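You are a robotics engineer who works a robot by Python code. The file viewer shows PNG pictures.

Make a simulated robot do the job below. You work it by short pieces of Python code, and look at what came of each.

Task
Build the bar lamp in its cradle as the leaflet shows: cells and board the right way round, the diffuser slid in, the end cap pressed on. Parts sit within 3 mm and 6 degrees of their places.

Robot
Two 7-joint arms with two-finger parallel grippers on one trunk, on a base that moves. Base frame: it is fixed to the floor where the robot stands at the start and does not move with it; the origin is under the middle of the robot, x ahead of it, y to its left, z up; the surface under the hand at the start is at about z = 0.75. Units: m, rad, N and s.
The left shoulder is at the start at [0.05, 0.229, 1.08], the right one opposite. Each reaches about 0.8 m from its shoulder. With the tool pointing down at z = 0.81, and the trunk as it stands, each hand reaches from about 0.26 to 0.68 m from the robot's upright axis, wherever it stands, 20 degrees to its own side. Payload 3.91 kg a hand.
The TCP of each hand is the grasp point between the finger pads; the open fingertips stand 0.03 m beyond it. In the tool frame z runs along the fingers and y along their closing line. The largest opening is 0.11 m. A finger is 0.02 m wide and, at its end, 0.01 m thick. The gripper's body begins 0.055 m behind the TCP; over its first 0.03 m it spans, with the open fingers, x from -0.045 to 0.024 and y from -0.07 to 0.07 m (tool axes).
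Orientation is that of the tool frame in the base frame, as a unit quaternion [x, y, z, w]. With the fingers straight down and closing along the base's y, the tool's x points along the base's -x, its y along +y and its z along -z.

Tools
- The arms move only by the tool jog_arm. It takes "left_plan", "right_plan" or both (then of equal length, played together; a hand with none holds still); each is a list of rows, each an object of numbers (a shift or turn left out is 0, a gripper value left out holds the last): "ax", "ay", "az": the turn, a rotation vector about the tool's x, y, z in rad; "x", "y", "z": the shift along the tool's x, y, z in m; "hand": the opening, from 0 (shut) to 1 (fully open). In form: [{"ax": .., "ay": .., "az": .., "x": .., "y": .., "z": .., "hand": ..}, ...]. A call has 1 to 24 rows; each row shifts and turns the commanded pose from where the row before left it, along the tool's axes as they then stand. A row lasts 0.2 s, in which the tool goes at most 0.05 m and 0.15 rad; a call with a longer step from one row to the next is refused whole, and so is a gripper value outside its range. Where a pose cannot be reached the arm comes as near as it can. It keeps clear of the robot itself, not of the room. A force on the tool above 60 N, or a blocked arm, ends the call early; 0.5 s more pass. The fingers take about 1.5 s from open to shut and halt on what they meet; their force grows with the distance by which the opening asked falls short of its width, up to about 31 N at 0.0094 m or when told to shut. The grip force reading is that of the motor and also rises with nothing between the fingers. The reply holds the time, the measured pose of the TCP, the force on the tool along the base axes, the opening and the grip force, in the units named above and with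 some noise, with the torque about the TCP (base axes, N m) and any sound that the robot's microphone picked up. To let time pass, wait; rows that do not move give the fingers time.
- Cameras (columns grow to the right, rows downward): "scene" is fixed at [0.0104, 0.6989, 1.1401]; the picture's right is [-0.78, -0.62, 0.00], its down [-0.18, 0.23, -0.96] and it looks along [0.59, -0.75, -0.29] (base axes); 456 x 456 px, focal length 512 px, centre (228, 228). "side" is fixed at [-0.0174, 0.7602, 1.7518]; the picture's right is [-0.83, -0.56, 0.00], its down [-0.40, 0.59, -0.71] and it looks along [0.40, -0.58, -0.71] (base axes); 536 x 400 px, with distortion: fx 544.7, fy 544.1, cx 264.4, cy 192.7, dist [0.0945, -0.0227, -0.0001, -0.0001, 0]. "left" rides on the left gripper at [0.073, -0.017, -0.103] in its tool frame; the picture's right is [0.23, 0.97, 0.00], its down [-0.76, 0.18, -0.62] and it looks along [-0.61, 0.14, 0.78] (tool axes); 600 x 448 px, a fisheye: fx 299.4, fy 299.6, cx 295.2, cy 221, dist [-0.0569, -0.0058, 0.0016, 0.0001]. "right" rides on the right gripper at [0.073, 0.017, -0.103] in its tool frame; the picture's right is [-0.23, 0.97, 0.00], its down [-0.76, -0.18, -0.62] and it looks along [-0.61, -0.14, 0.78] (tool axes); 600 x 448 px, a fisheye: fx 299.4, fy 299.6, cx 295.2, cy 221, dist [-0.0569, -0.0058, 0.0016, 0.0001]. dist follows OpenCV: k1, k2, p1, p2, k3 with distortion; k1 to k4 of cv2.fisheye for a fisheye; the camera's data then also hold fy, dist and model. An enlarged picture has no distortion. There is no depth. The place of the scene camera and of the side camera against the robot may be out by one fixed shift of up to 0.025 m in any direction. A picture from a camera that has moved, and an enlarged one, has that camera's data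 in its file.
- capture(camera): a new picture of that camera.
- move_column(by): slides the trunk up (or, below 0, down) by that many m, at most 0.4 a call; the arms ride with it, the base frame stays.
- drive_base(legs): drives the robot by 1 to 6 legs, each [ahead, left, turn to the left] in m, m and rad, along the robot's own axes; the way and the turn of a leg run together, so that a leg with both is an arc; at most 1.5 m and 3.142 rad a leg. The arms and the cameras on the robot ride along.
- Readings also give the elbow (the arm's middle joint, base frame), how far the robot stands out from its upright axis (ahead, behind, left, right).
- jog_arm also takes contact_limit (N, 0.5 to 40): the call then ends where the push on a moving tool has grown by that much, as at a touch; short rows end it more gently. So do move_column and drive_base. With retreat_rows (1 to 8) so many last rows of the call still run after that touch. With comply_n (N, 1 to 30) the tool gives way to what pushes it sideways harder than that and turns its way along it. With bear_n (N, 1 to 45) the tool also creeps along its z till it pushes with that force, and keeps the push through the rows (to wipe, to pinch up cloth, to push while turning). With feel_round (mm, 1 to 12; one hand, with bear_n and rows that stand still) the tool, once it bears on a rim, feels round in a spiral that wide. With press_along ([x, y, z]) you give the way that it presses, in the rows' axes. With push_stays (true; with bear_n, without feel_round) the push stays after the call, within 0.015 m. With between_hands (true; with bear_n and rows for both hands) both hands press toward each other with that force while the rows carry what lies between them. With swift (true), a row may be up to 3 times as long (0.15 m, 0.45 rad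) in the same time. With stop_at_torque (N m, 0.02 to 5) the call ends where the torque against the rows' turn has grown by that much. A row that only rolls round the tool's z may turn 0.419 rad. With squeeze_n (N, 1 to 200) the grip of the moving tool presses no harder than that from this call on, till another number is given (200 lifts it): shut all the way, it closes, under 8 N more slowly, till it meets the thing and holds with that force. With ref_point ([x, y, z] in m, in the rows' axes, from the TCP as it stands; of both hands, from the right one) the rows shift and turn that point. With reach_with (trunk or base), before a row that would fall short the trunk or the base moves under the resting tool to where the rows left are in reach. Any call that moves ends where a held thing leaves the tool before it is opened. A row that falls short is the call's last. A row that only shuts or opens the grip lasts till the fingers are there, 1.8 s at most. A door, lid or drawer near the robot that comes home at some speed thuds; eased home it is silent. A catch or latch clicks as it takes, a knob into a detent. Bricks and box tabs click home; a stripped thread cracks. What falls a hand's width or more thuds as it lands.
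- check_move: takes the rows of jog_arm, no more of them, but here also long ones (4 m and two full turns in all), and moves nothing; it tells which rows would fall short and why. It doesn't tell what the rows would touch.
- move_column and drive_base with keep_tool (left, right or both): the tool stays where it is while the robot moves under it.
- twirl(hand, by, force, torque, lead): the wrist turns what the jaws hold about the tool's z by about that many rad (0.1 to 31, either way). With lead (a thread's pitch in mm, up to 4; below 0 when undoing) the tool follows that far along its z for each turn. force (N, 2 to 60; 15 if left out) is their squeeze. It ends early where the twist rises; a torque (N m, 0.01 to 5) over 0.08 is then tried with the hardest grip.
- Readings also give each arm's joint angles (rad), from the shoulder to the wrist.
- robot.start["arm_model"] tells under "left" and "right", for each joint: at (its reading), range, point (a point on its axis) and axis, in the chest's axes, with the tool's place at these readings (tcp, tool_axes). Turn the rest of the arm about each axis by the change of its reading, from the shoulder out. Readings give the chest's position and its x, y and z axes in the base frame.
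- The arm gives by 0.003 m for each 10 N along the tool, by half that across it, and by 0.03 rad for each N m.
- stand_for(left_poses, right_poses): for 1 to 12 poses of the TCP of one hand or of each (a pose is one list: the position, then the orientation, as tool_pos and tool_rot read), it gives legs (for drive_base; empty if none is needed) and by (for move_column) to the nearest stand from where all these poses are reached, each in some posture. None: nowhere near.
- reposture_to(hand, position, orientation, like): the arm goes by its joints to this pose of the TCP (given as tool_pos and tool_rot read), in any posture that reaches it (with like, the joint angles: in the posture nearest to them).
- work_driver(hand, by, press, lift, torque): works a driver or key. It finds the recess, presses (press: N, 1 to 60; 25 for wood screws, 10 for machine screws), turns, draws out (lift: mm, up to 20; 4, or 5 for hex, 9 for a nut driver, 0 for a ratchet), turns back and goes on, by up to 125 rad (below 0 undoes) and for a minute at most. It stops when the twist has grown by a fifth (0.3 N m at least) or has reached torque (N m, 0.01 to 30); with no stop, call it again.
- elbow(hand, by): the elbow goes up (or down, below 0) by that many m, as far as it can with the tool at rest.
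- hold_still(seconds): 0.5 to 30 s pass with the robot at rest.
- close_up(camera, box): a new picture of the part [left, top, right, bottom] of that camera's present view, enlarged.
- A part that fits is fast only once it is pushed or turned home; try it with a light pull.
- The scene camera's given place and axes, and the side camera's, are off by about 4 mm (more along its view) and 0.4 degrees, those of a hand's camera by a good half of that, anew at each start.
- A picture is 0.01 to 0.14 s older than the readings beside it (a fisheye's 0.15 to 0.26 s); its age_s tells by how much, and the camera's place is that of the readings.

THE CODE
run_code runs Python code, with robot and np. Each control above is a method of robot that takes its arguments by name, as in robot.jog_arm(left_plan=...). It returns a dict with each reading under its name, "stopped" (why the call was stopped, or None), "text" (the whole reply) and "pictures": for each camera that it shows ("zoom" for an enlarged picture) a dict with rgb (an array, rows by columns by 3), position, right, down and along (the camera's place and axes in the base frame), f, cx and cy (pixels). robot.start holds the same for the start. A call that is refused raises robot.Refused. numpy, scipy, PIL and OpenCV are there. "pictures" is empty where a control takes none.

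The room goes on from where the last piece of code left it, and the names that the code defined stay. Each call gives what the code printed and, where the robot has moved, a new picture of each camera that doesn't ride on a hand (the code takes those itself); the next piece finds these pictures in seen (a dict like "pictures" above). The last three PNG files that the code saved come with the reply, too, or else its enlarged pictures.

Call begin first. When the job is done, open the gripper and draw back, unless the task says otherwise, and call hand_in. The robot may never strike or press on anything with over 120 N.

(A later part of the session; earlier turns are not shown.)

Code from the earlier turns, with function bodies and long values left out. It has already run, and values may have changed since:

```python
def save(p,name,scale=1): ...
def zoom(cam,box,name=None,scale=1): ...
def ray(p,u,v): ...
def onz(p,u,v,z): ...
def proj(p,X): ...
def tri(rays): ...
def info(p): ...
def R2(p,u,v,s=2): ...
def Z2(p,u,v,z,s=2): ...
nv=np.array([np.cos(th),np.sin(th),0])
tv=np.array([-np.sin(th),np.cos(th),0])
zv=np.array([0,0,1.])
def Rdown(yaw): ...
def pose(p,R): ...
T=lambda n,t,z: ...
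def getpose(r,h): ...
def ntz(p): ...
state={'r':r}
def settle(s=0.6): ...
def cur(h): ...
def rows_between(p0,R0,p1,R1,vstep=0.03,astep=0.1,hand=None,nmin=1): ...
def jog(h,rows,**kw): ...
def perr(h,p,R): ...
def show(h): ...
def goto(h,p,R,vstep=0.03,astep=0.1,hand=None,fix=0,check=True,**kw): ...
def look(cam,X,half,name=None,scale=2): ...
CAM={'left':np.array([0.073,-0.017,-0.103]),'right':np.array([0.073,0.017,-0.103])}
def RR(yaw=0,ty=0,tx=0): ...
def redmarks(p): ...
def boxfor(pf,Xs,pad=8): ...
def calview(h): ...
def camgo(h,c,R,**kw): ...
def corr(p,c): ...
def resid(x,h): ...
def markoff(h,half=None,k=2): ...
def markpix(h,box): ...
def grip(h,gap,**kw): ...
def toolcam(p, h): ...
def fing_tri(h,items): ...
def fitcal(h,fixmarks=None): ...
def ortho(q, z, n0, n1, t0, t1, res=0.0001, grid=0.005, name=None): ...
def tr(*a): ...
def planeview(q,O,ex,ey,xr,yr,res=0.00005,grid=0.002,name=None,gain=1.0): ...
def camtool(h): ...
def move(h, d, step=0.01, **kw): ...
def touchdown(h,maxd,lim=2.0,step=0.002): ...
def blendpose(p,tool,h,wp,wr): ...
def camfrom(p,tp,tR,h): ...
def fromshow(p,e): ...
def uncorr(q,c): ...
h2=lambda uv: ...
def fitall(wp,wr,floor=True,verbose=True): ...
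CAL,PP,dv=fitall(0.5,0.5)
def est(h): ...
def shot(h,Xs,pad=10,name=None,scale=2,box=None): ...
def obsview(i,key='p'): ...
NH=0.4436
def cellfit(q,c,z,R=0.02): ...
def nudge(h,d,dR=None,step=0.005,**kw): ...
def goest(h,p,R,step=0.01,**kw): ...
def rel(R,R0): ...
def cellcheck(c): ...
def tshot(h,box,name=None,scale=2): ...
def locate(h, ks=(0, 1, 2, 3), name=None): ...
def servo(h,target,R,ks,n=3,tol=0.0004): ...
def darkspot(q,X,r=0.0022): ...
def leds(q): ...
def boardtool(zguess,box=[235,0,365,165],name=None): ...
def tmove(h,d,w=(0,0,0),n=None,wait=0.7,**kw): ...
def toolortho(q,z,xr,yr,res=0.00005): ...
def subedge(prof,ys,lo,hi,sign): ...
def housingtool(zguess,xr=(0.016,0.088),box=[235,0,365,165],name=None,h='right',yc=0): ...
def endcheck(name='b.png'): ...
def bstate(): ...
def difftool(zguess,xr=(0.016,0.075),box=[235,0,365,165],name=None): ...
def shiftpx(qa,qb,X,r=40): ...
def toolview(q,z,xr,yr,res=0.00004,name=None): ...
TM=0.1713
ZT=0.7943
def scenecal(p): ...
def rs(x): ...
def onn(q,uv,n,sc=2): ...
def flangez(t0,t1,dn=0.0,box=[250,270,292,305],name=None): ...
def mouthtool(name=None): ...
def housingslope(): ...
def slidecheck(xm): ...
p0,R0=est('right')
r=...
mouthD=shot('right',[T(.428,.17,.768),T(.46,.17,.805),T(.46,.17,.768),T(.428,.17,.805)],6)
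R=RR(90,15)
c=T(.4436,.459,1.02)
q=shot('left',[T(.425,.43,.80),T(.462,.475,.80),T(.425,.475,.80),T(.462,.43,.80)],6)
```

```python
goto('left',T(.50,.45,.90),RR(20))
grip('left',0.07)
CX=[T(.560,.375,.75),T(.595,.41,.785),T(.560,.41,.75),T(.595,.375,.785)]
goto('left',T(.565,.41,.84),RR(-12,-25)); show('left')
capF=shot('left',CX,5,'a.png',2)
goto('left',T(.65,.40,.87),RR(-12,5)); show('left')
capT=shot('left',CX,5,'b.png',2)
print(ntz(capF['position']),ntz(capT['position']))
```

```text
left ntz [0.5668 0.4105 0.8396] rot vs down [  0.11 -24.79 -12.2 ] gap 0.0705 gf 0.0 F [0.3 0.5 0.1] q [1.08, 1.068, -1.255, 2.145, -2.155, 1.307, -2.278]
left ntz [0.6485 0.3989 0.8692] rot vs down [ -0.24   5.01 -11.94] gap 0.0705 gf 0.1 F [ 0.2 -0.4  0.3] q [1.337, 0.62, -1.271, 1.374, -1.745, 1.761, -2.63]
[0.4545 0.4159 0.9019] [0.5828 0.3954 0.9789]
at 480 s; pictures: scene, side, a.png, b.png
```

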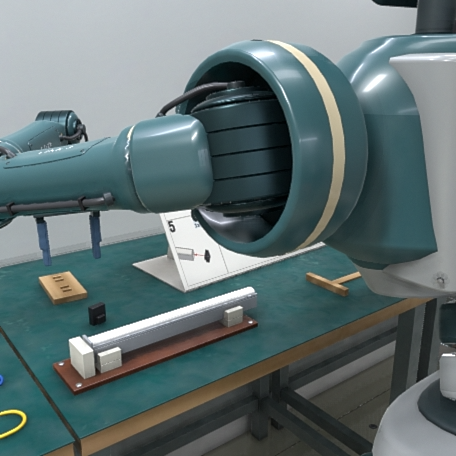

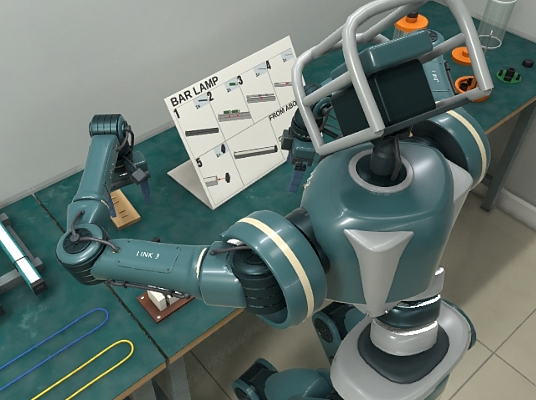

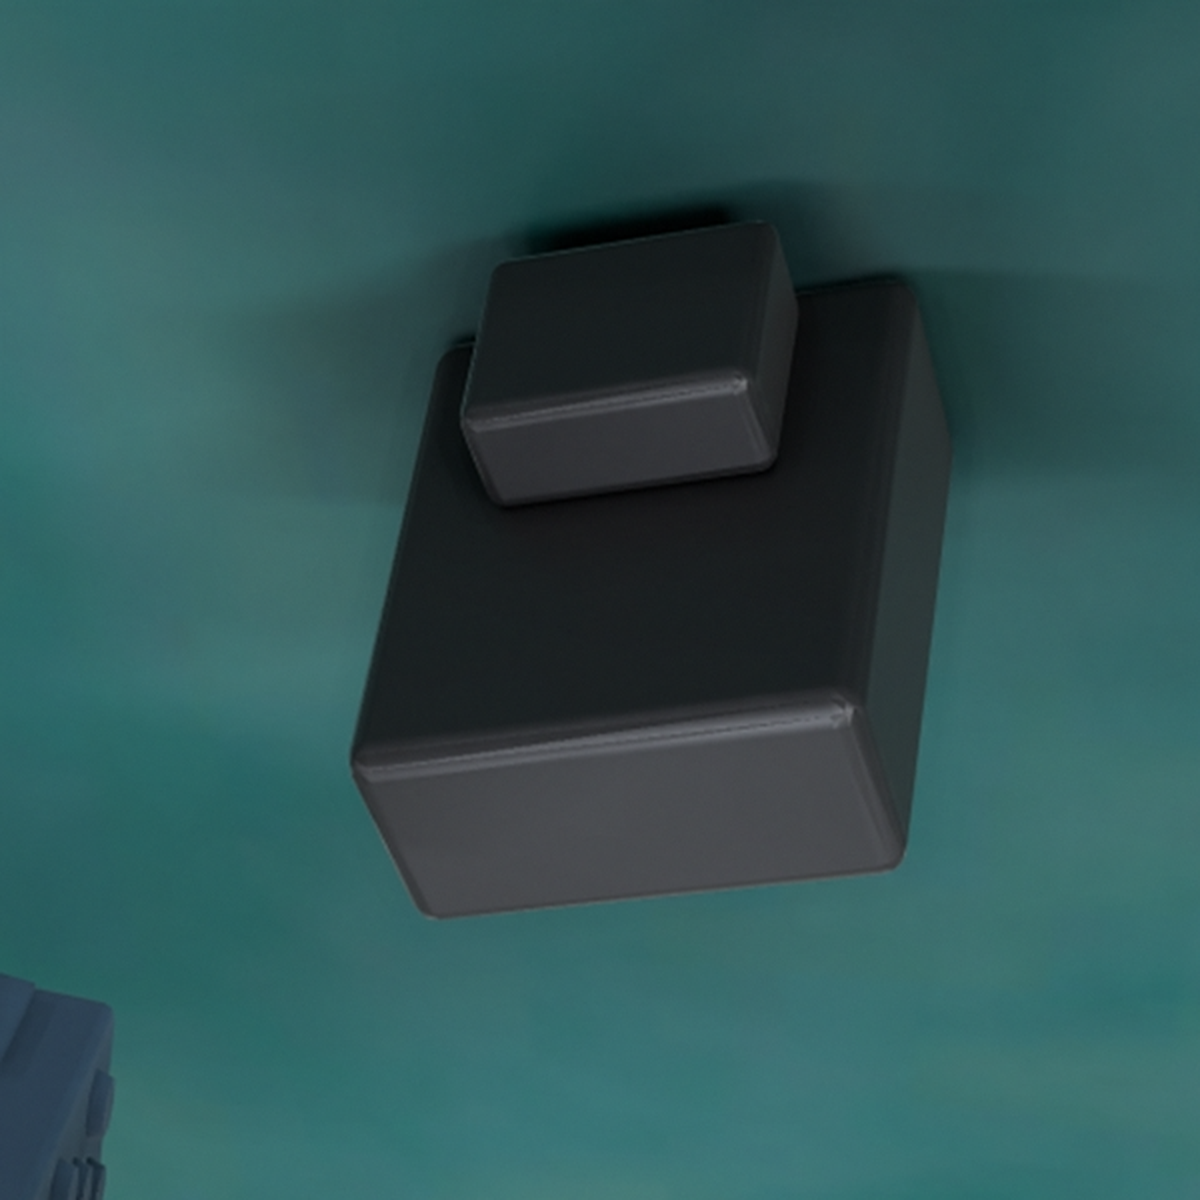

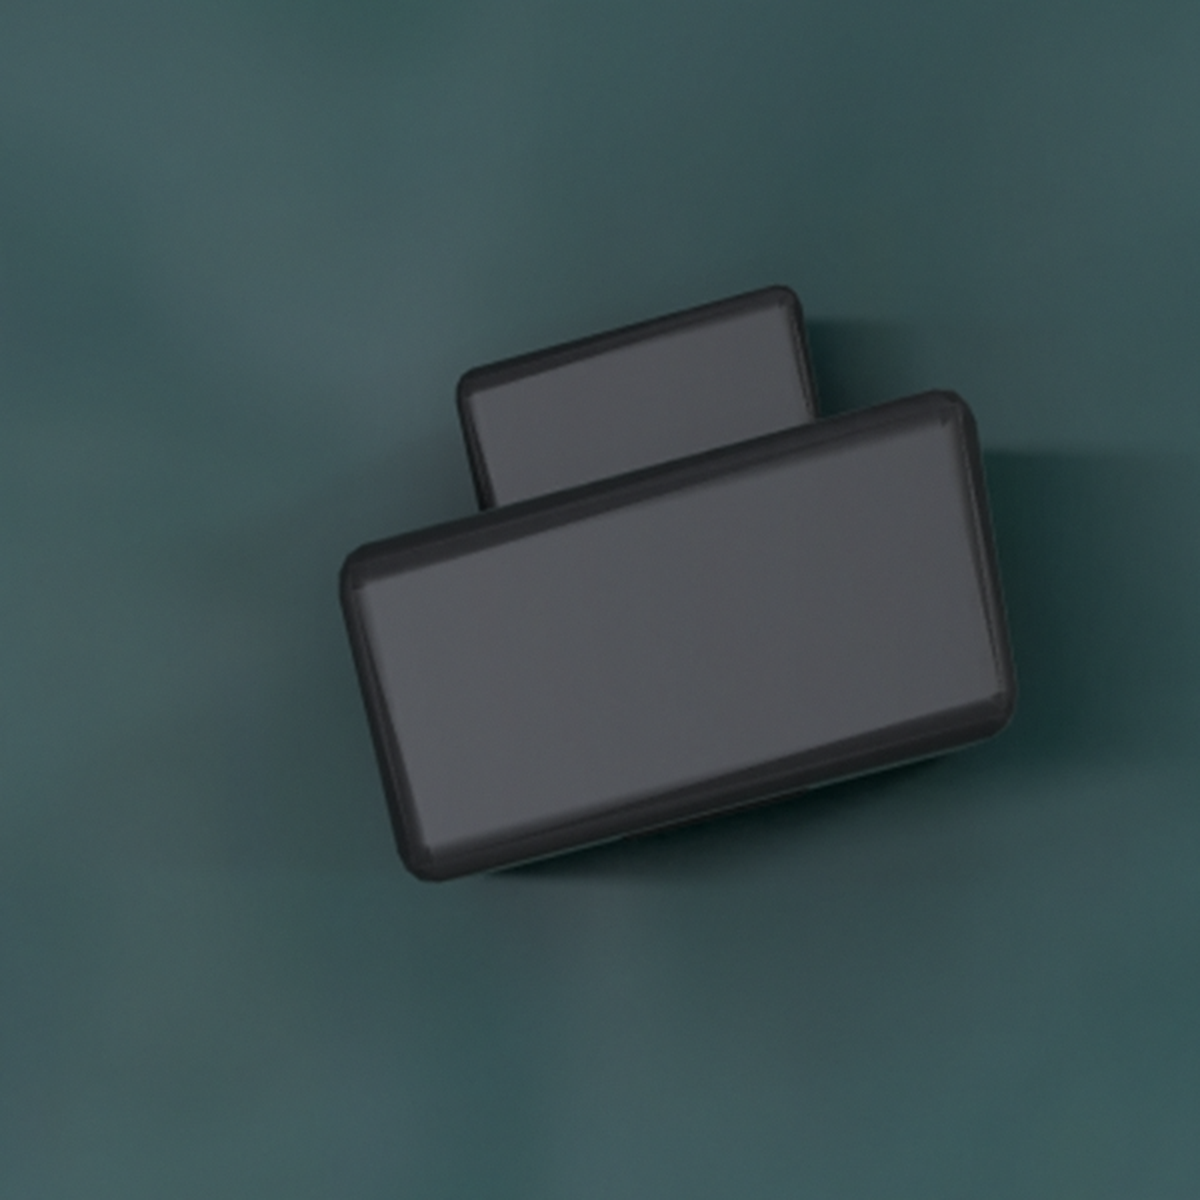

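```python
print('top front +t',tr((capF,(845,712)),(capT,(950,415))))
print('top front -t',tr((capF,(362,770)),(capT,(355,582))))
print('top back +t',tr((capF,(893,858)),(capT,(1000,705))))
print('plug top front +t',tr((capF,(741,384)),(capT,(786,298))))
print('plug top front -t',tr((capF,(470,418)),(capT,(467,390))))
ortho(capT,0.7835,.558,.594,.372,.414,res=0.00005,grid=0.001*2,name='a.png')
ortho(capT,0.7655,.558,.594,.372,.414,res=0.00005,grid=0.001*2,name='b.png')
```

```text
top front +t (array([568.5, 403.6, 780.6]), array([0.4, 0.4]))
top front -t (array([574.6, 379.2, 780.4]), array([0.38, 0.38]))
top back +t (array([578.1, 406.1, 780.3]), array([0.34, 0.34]))
plug top front +t (array([563.5, 396.9, 764.3]), array([0.36, 0.36]))
plug top front -t (array([567. , 383. , 763.7]), array([0.36, 0.36]))
at 480 s; pictures: a.png, b.png
```

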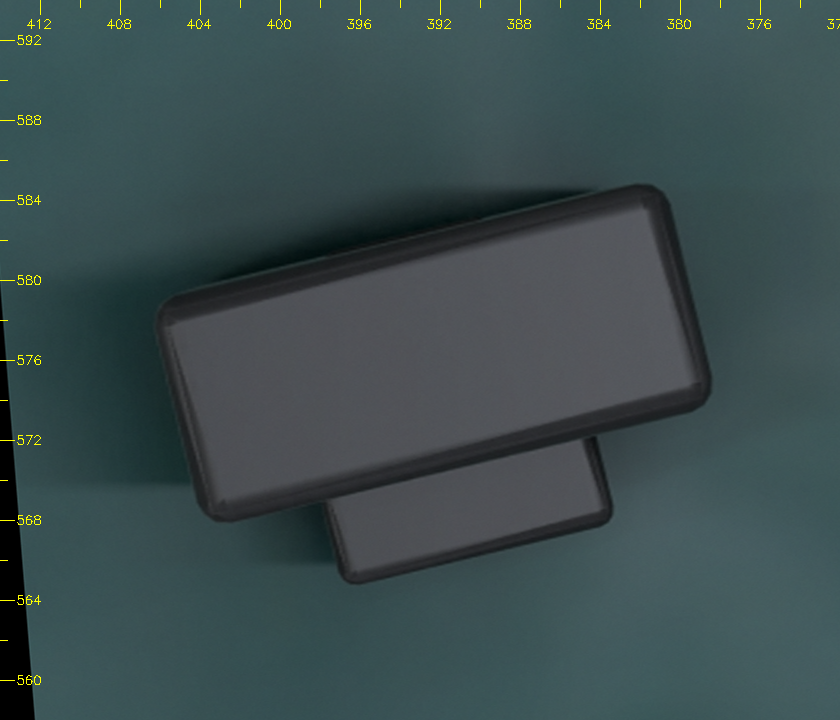

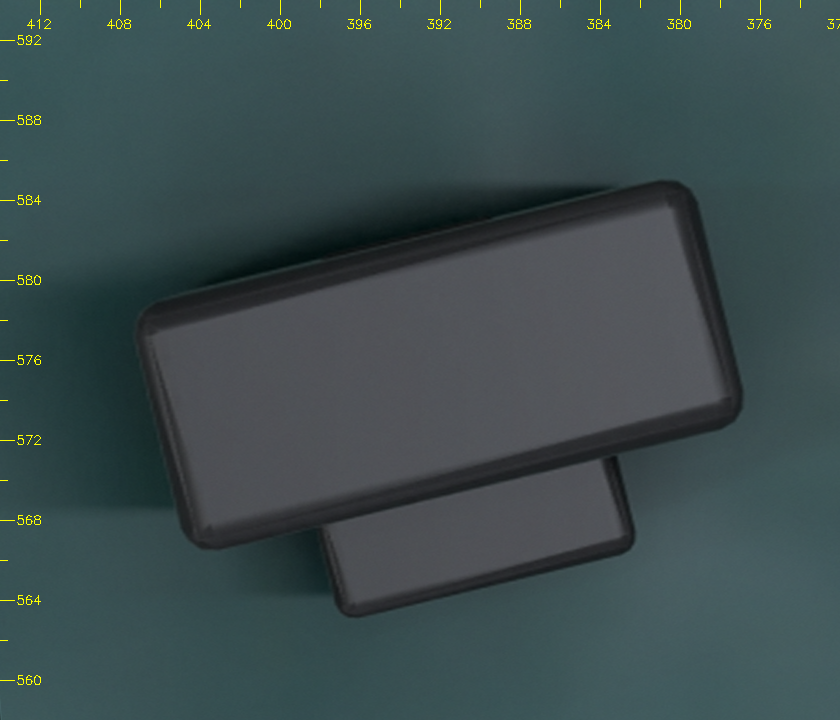

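```python
cy=np.radians(13.8); bk=np.cos(cy)*nv+np.sin(cy)*tv; sd_=-np.sin(cy)*nv+np.cos(cy)*tv
CC=T(.5764,.3923,0)
a=planeview(capF,CC-0.012*bk,sd_,zv,(.016,-.016),(.786,.746),res=0.00005,gain=1.8)
b=planeview(capF,CC-0.006*bk,sd_,zv,(.016,-.016),(.786,.746),res=0.00005,gain=1.8)
save(np.hstack([a,b]),'a.png')
grip('left',0.045)
goto('left',T(.60,.40,.88),RR(100))
goto('left',T(.5817,.3936,.87),RR(193.8))
goest('left',T(.5817,.3936,.83),RR(193.8)); show('left')
capB=shot('left',CX,5,'b.png',1.5); print(ntz(capB['tool'][0]))
ortho(capB,0.7815,.558,.594,.372,.414,res=0.00005,grid=0.001*2,name='c.png')
```

```text
left ntz [0.5822 0.3936 0.8283] rot vs down [   0.      0.   -166.45] gap 0.0453 gf 0.0 F [ 0.4  0.3 -0.1] q [1.117, 0.775, -1.159, 1.77, -1.871, 1.712, 1.145]
[0.5825 0.3937 0.8289]
at 494 s; pictures: scene, side, a.png, b.png, c.png
```

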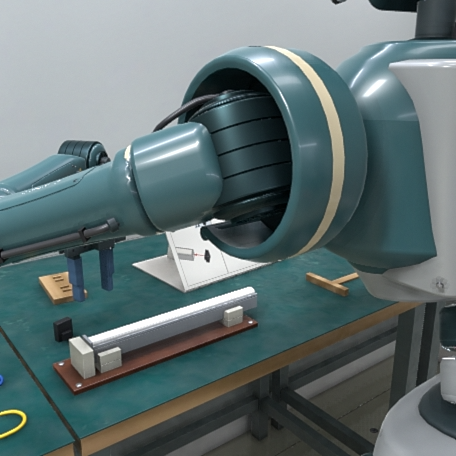

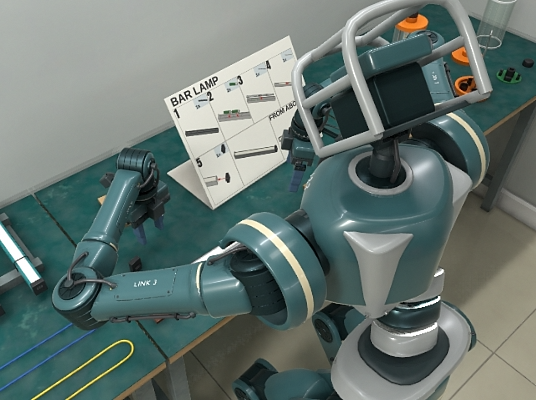

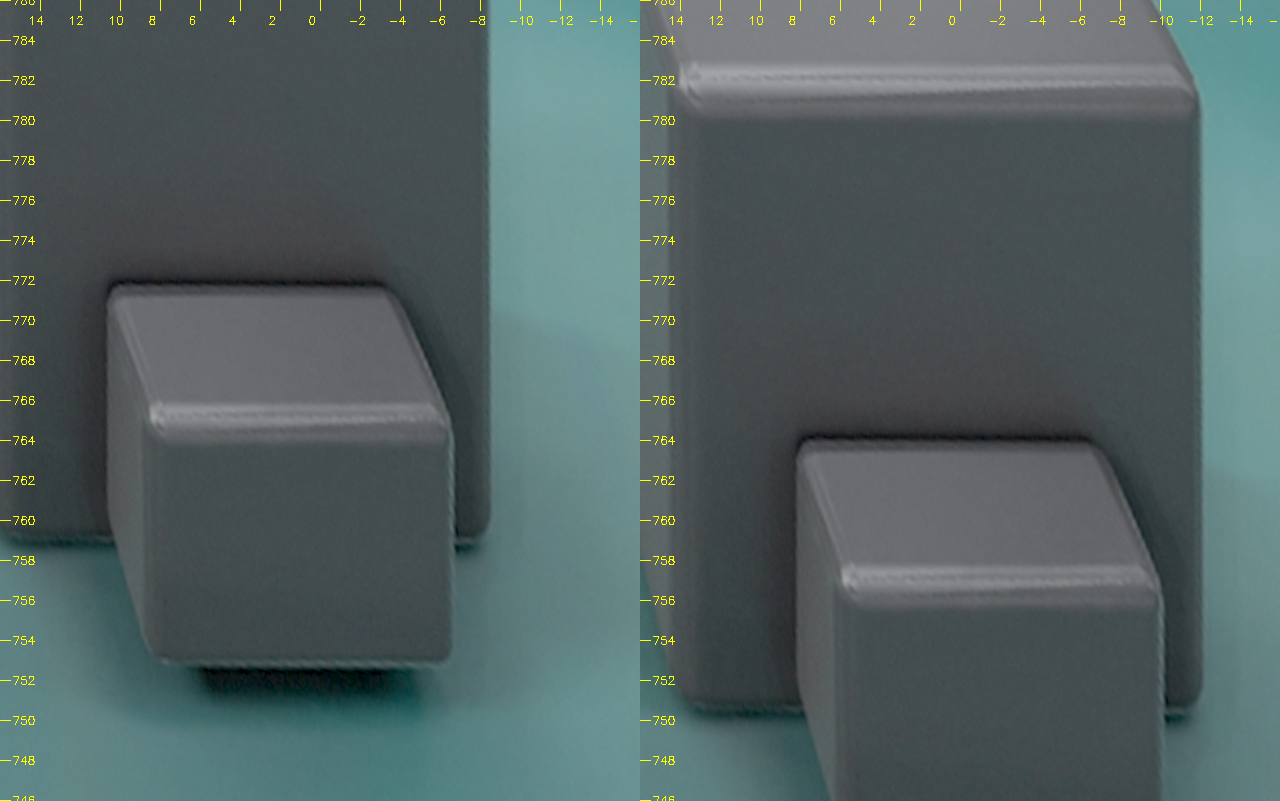

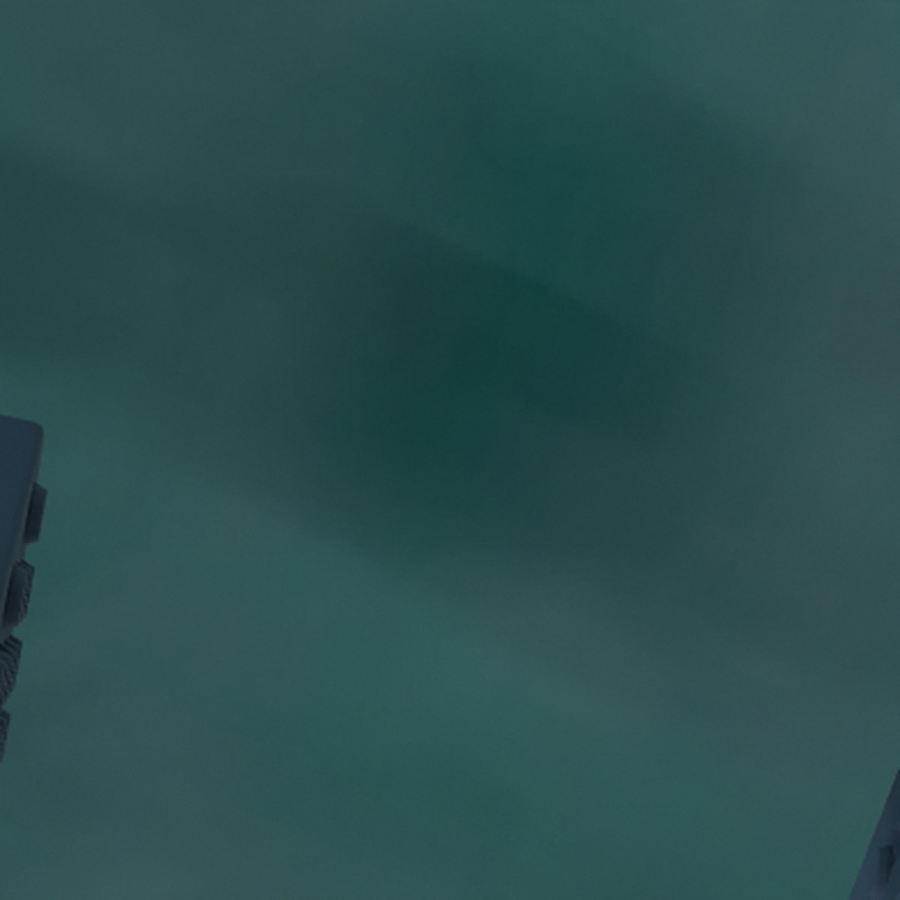

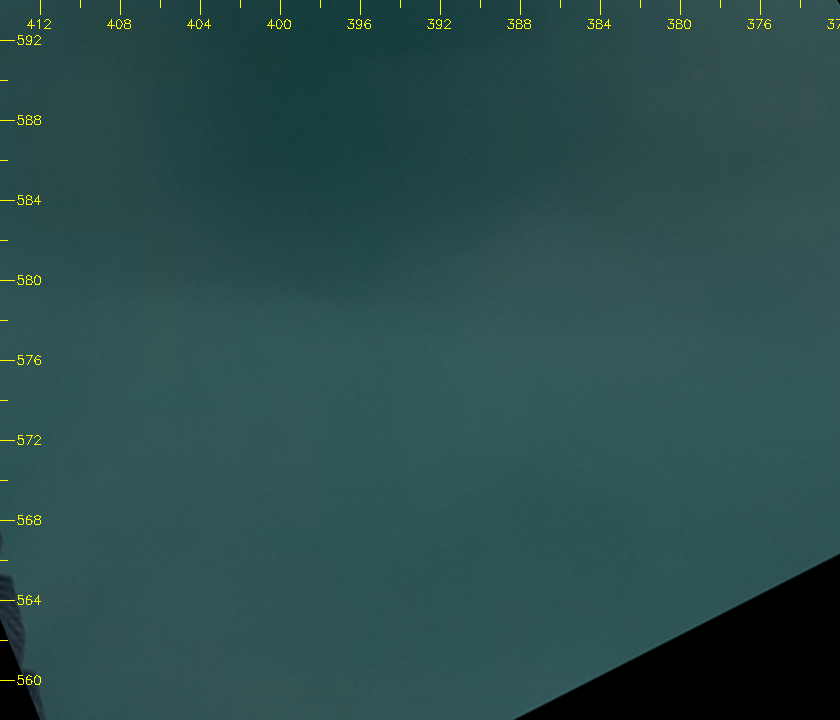

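```python
print(state['r']['text'])
zoom('scene',[20,250,160,390],'a.png',2)
save(robot.capture(camera='left')['pictures']['left'],'b.png',1.5)
zoom('side',[80,170,240,330],'c.png',1.7)
```

```text
time_s: 493.7
left_tool_pos: [0.663, 0.233, 0.8283]
left_tool_rot: [1.0, -0.01, 0.0, 0.0]
left_wrist_force: [0.5, 0.2, -0.1]
left_mean force: [0.08, -0.25, -0.16]
left_wrist_torque: [0.01, 0.02, 0.01]
left_finger_gap: 0.0453
left_gripper_force: 0.0
left_joint angles: [1.117, 0.775, -1.159, 1.77, -1.871, 1.712, 1.145]
left_elbow: [0.5269, 0.4994, 0.9786]
right_tool_pos: [0.4599, -0.058, 0.8972]
right_tool_rot: [-0.301, 0.949, 0.025, 0.086]
right_wrist_force: [-0.8, -0.4, 0.0]
right_mean force: [-0.26, 0.21, 0.14]
right_wrist_torque: [0.0, -0.01, 0.0]
right_finger_gap: 0.0899
right_gripper_force: 0.1
right_joint angles: [1.682, 0.831, -1.658, 2.32, -1.625, 1.374, -2.513]
right_elbow: [0.3148, -0.3523, 1.1009]
trunk travel left (down, up): [-0.3, 0.203]
robot x, y, heading: [0.1628, 0.1462, -0.25]
stands out: [0.557, 0.295, 0.504, 0.505]
chest position: [0.1628, 0.1466, 1.0782]
chest axes: [[0.9676, -0.2525, 0.0], [0.2525, 0.9676, 0.0], [0.0, 0.0, 1.0]]
at 494 s; pictures: a.png, b.png, c.png
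```

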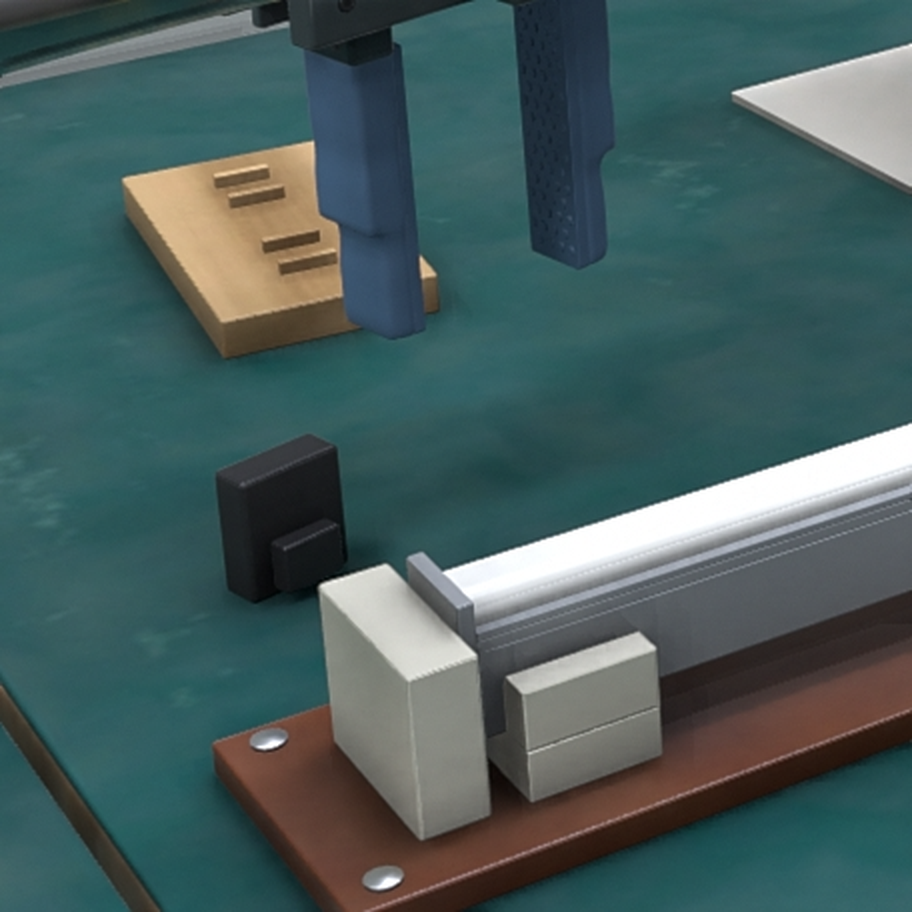

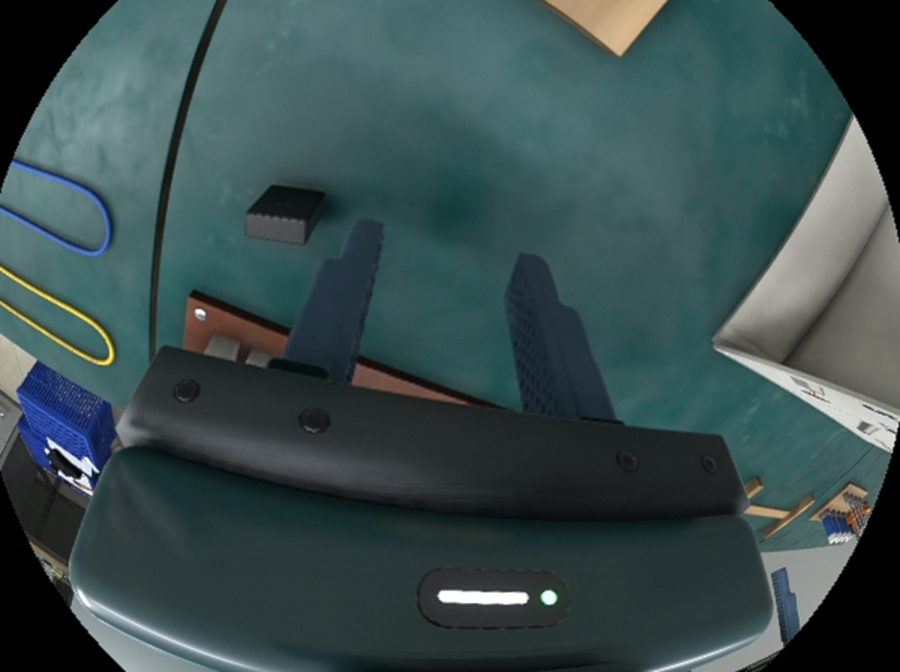

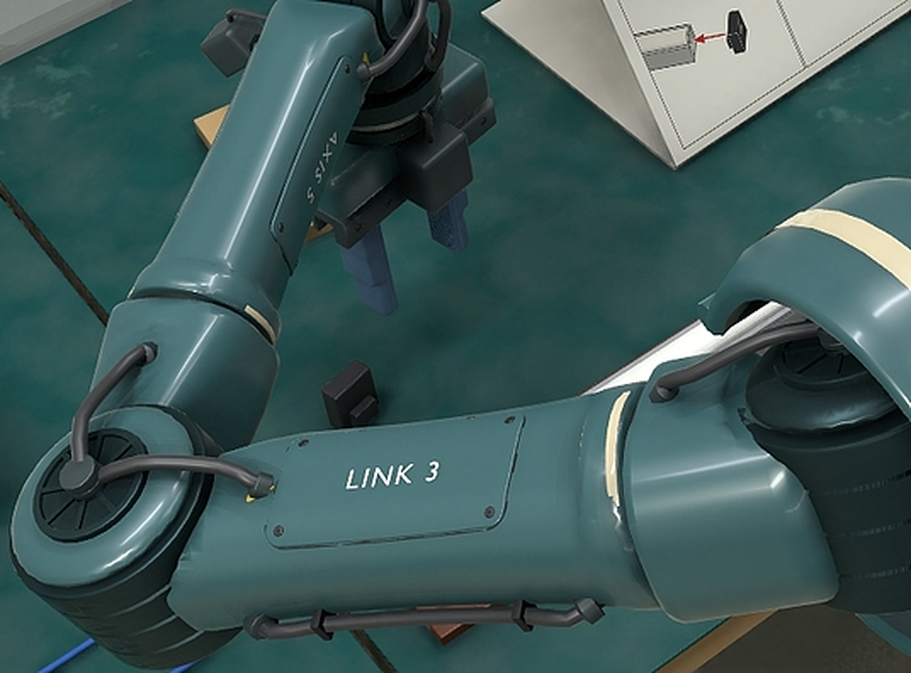

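```python
pf=robot.capture(camera='left')['pictures']['left']; qf=corr(camfrom(pf,*est('left'),'left'),CAL['left'])
X=Z2(qf,277,228,0.782,1.5); print(ntz(X))
c=ntz(X)
goest('left',T(.5817,.3936,.85),RR(193.8))
goest('left',T(c[0],c[1],.85)+0.0055*bk,RR(193.8))
goest('left',T(c[0],c[1],.83)+0.0055*bk,RR(193.8)); show('left')
def capbox(c): return [T(c[0]+a,c[1]+b,z) for a in(-.018,.018) for b in(-.018,.018) for z in(.75,.785)]
capB=shot('left',capbox(c),5,'b.png',1.5); print(ntz(capB['tool'][0]))
tq=toolcam(capB,'left')
toolview(tq,capB['tool'][0][2]-0.7812,(0.015,-0.025),(-0.022,0.022),res=0.00005,name='c.png')
```

```text
[0.5593 0.4558 0.782 ]
left ntz [0.5645 0.4559 0.8289] rot vs down [  -0.      0.11 -166.33] gap 0.0453 gf 0.0 F [ 0.2 -0.7  0. ] q [1.07, 0.963, -1.117, 1.836, -1.833, 1.67, 1.033]
[0.5648 0.4565 0.8287]
at 500 s; pictures: scene, side, b.png, c.png
```

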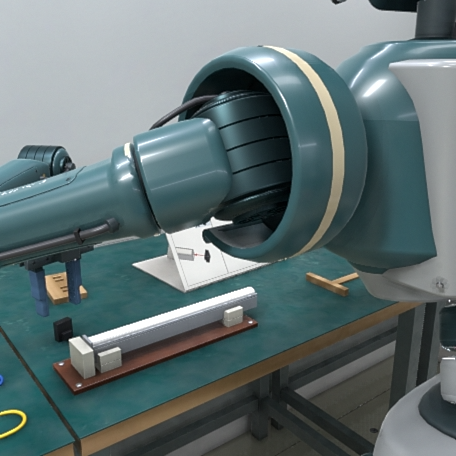

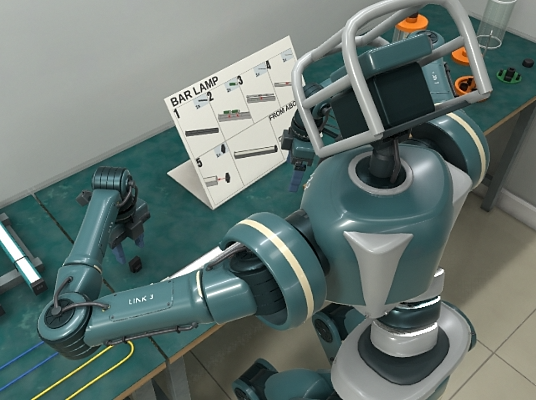

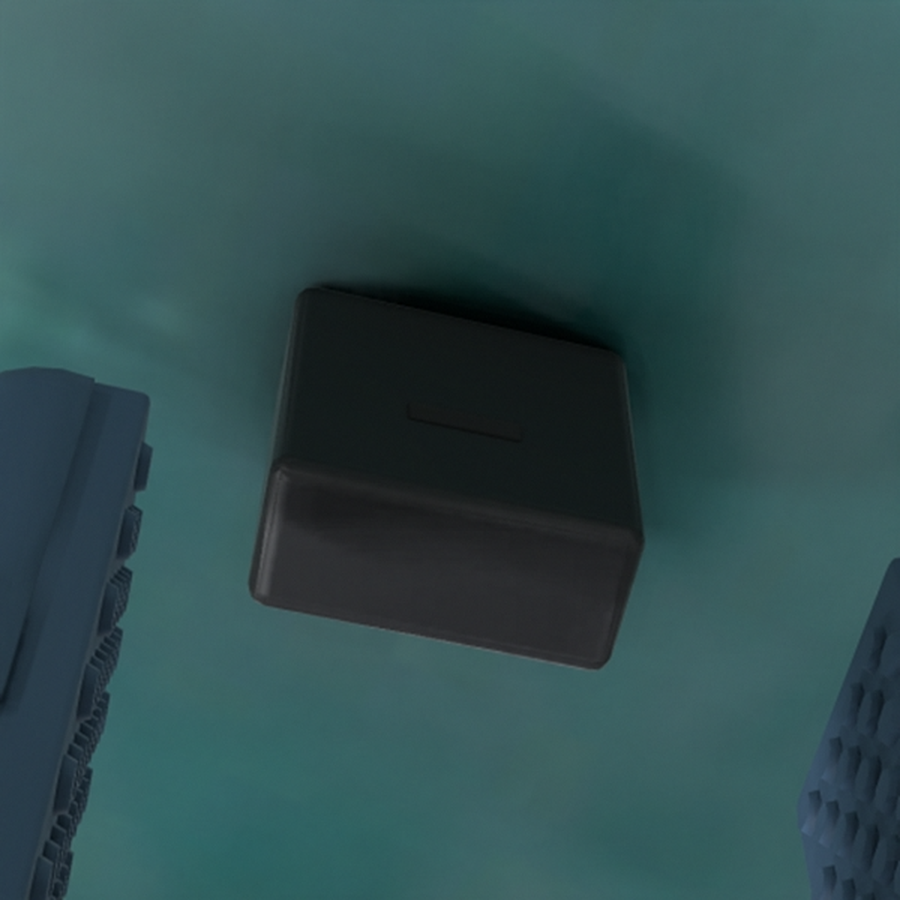

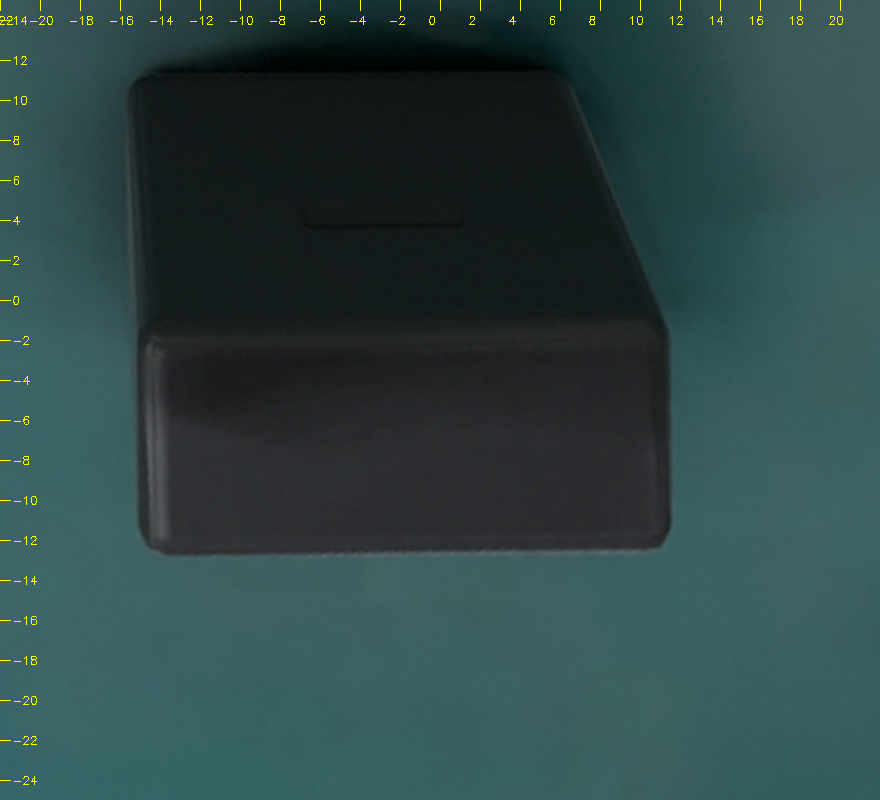

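```python
tmove('left',(-1.0,-1.8,12),n=4)
CB=[215,110,375,270]
tq=tshot('left',CB); zt=est('left')[0][2]; print(zt)
a=toolview(tq,zt-0.7812,(0.015,-0.025),(-0.028,0.028),res=0.00008)
r=tmove('left',(0,0,(zt-0.7835)*1e3),n=12,contact_limit=2.5); show('left')
tq=tshot('left',CB,'b.png',1.5); zt=est('left')[0][2]; print(zt)
b=toolview(tq,zt-0.7812,(0.015,-0.025),(-0.028,0.028),res=0.00008)
save(np.hstack([a,b]),'a.png')
```

```text
0.8175765258956096
left ntz [0.564  0.4593 0.7837] rot vs down [  -0.      0.11 -166.33] gap 0.0453 gf 0.0 F [ 0.5 -0.3  0.5] q [0.993, 0.956, -1.152, 1.803, -1.901, 1.576, 1.014]
0.7839560045455114
at 505 s; pictures: scene, side, b.png, a.png
```

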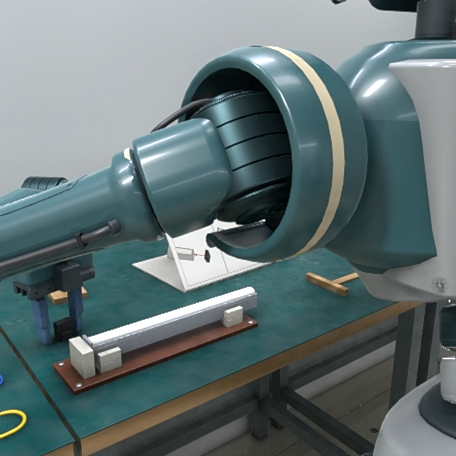

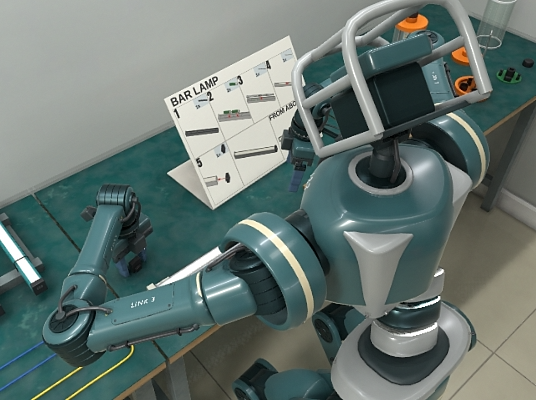

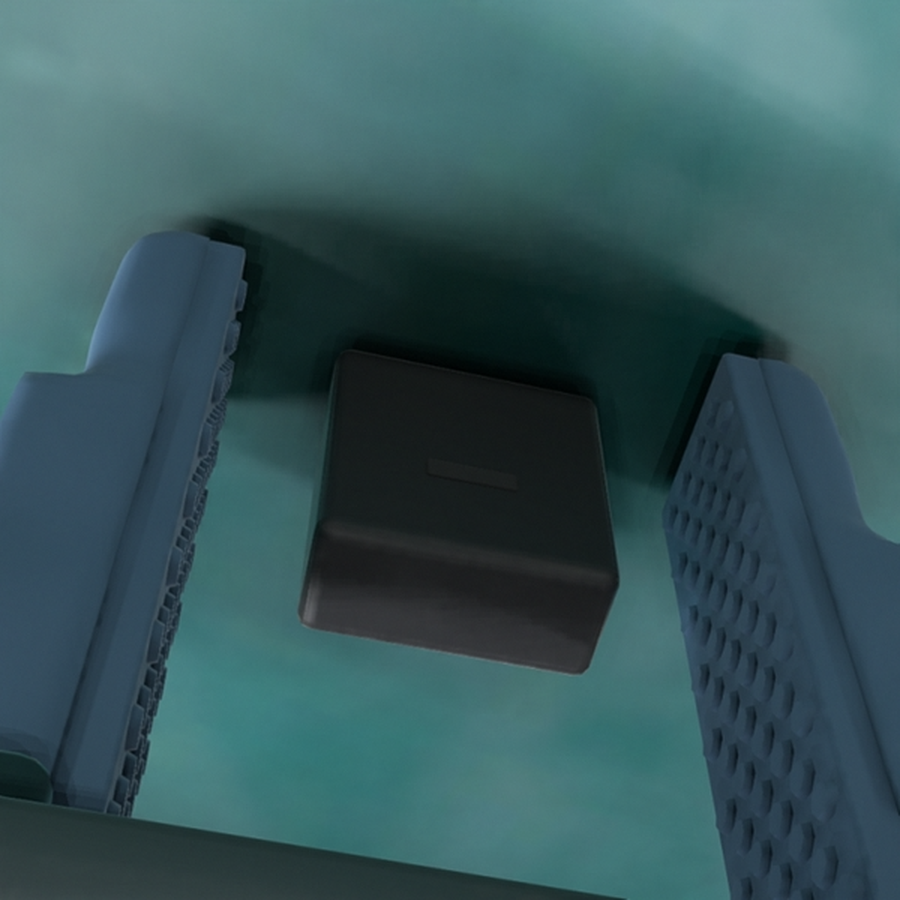

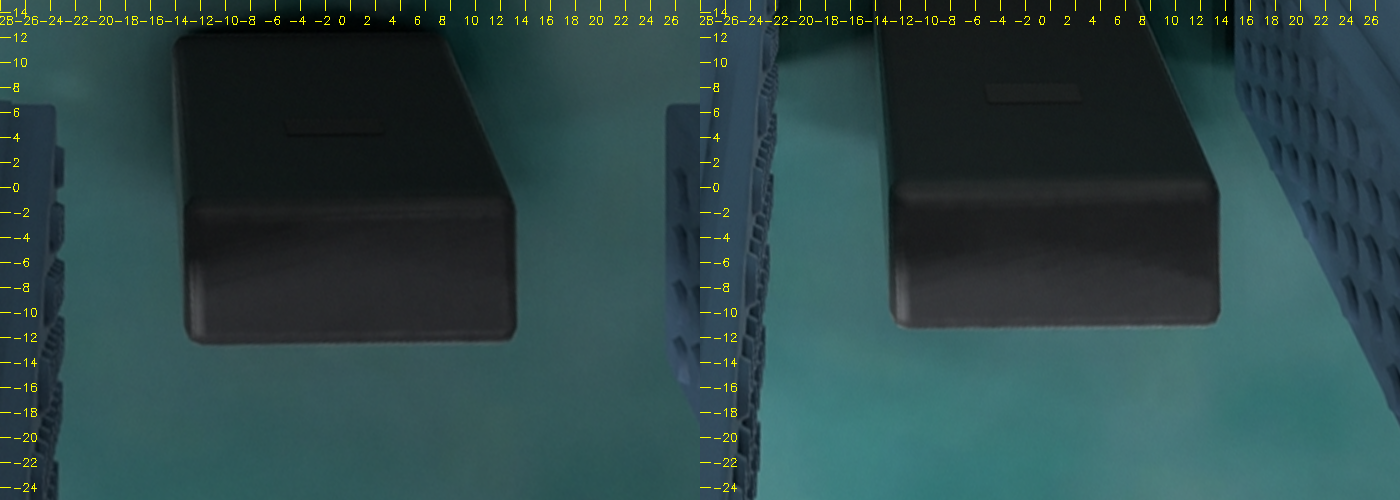

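```python
tmove('left',(0.6,0.3,0))
grip('left',0.03); grip('left',0,squeeze_n=26); settle(); settle(); show('left')
ZC=est('left')[0][2]; print(ZC)
tq=tshot('left',CB); a=toolview(tq,ZC-0.7812,(0.015,-0.025),(-0.028,0.028),res=0.00008)
tmove('left',(0,0,-10),n=4); tmove('left',(0,0,-80),n=6); show('left')
tq=tshot('left',CB,'b.png',1.5); b=toolview(tq,ZC-0.7812,(0.015,-0.025),(-0.028,0.028),res=0.00008)
save(np.hstack([a,b]),'a.png')
zoom('scene',[20,240,100,320],'c.png',2)
```

```text
left ntz [0.5637 0.4584 0.7832] rot vs down [  -0.      0.11 -166.33] gap 0.026 gf 24.2 F [-0.3  0.   0.6] q [0.991, 0.953, -1.154, 1.799, -1.902, 1.574, 1.014]
0.7831829306839369
left ntz [0.5641 0.4586 0.8733] rot vs down [  -0.      0.11 -166.33] gap 0.026 gf 24.7 F [ 0.3  0.6 -0.4] q [1.155, 0.97, -1.091, 1.855, -1.759, 1.758, 1.049]
at 513 s; pictures: scene, side, b.png, a.png, c.png
```

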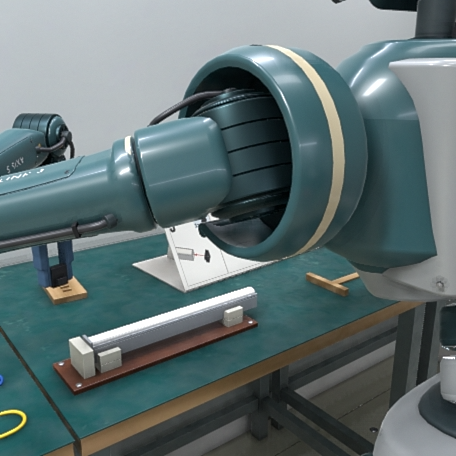

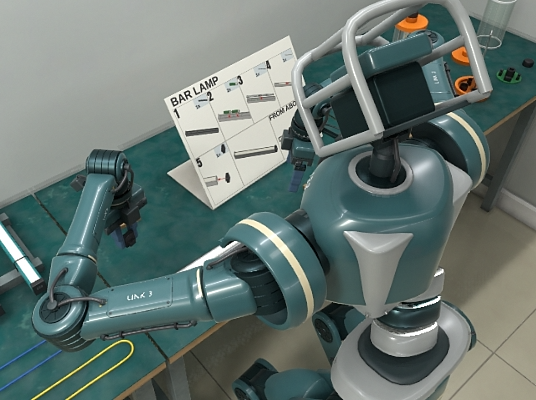

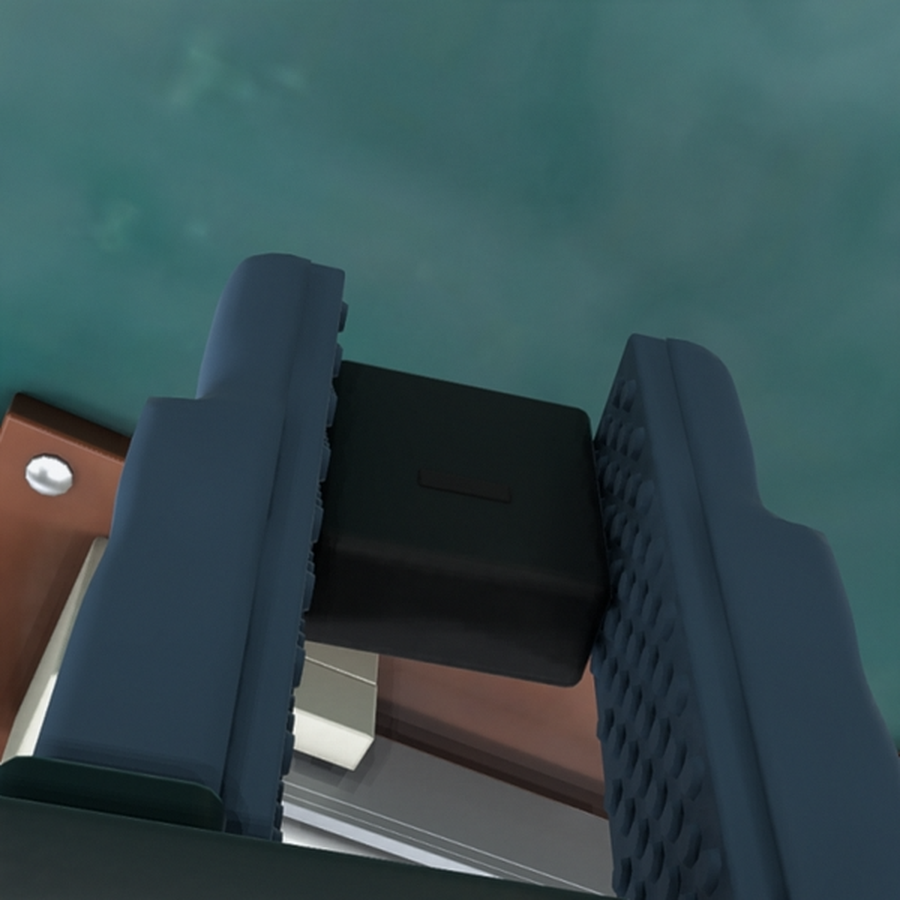

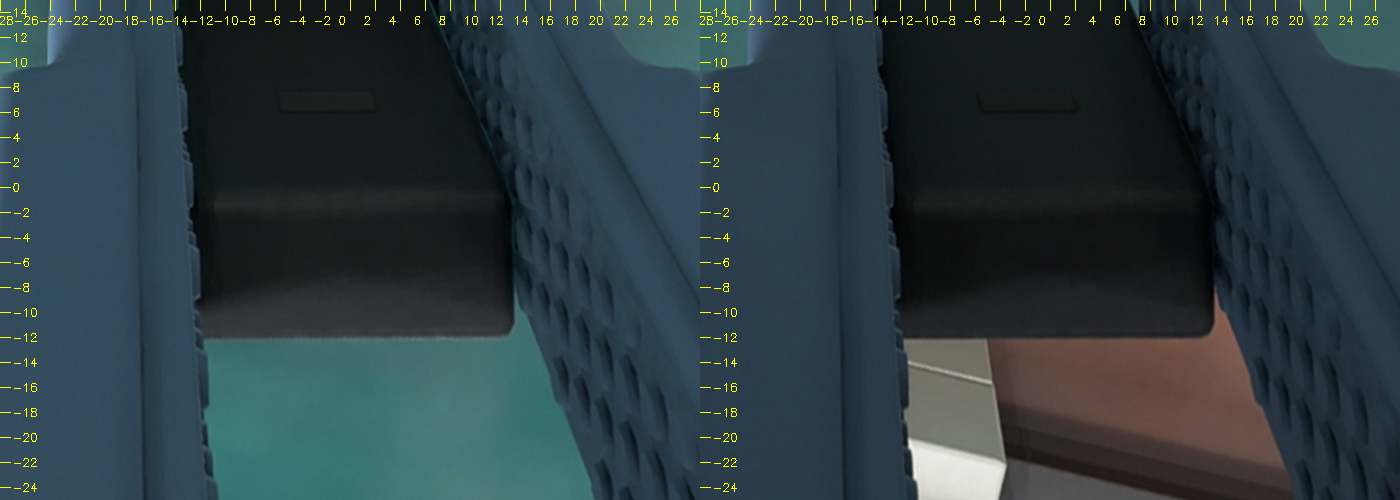

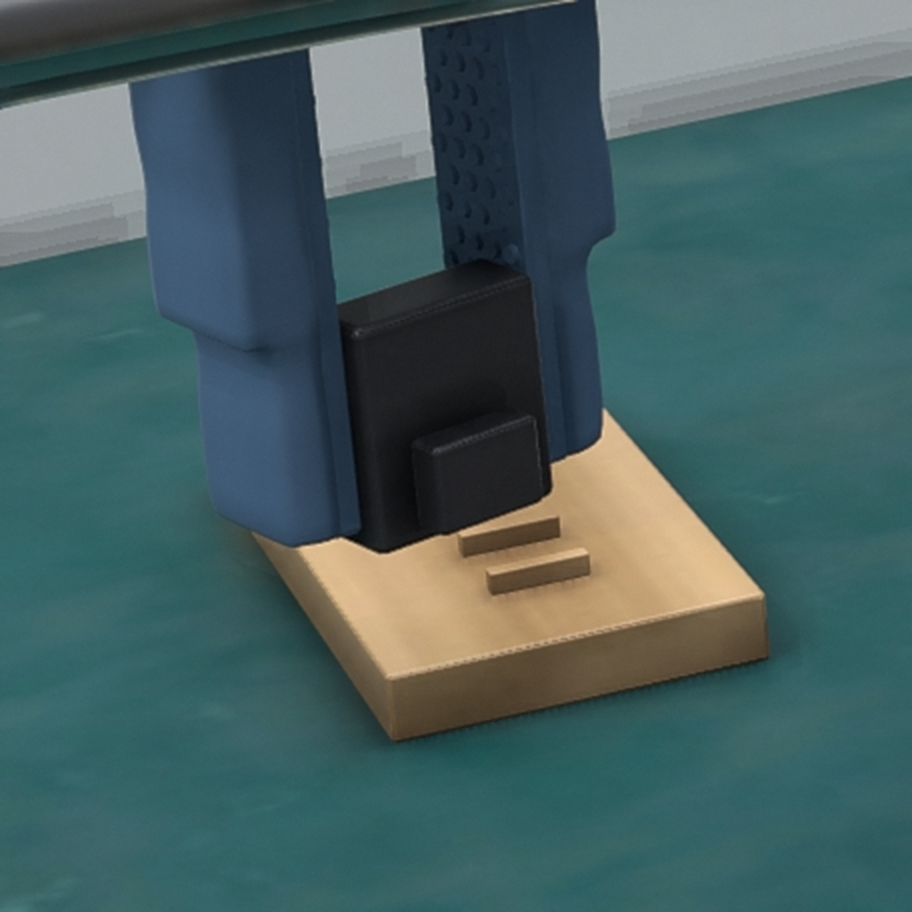

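```python
goto('right',T(.46,-.14,.92),RR(0))
goto('left',T(.53,.36,.885),RR(90),astep=0.08)
goto('left',T(NH+.01,.25,.885),RR(90))
goto('left',T(NH,.135,.885),RR(90)); show('left')
goest('left',T(NH,.140,.8036),RR(90),step=0.008,contact_limit=3)
goest('left',T(NH,.150,.8036),RR(90),step=0.003,contact_limit=3); show('left'); print(ntz(est('left')[0]),state['r']['left_elbow'])
tq=tshot('left',CB,'b.png',1.5); toolview(tq,est('left')[0][2]-ZT,(-0.005,-0.05),(-0.022,0.022),res=0.00005,name='a.png')
sz=zoom('scene',[230,270,290,330],'c.png',2)
```

```text
left ntz [0.4409 0.1375 0.8861] rot vs down [ 0.46  0.22 90.  ] gap 0.026 gf 24.9 F [ 0.6  0.6 -0.4] q [1.421, 0.131, -1.464, 1.897, -1.679, 1.698, 0.178]
left ntz [0.4427 0.1481 0.8017] rot vs down [ 0.  0. 90.] gap 0.026 gf 25.3 F [ 0.2 -0.3 -0.3] q [1.295, 0.18, -1.616, 1.885, -1.857, 1.566, 0.138]
[0.443  0.1483 0.8017] [0.5637, 0.3193, 1.0005]
at 532 s; pictures: scene, side, b.png, a.png, c.png
```

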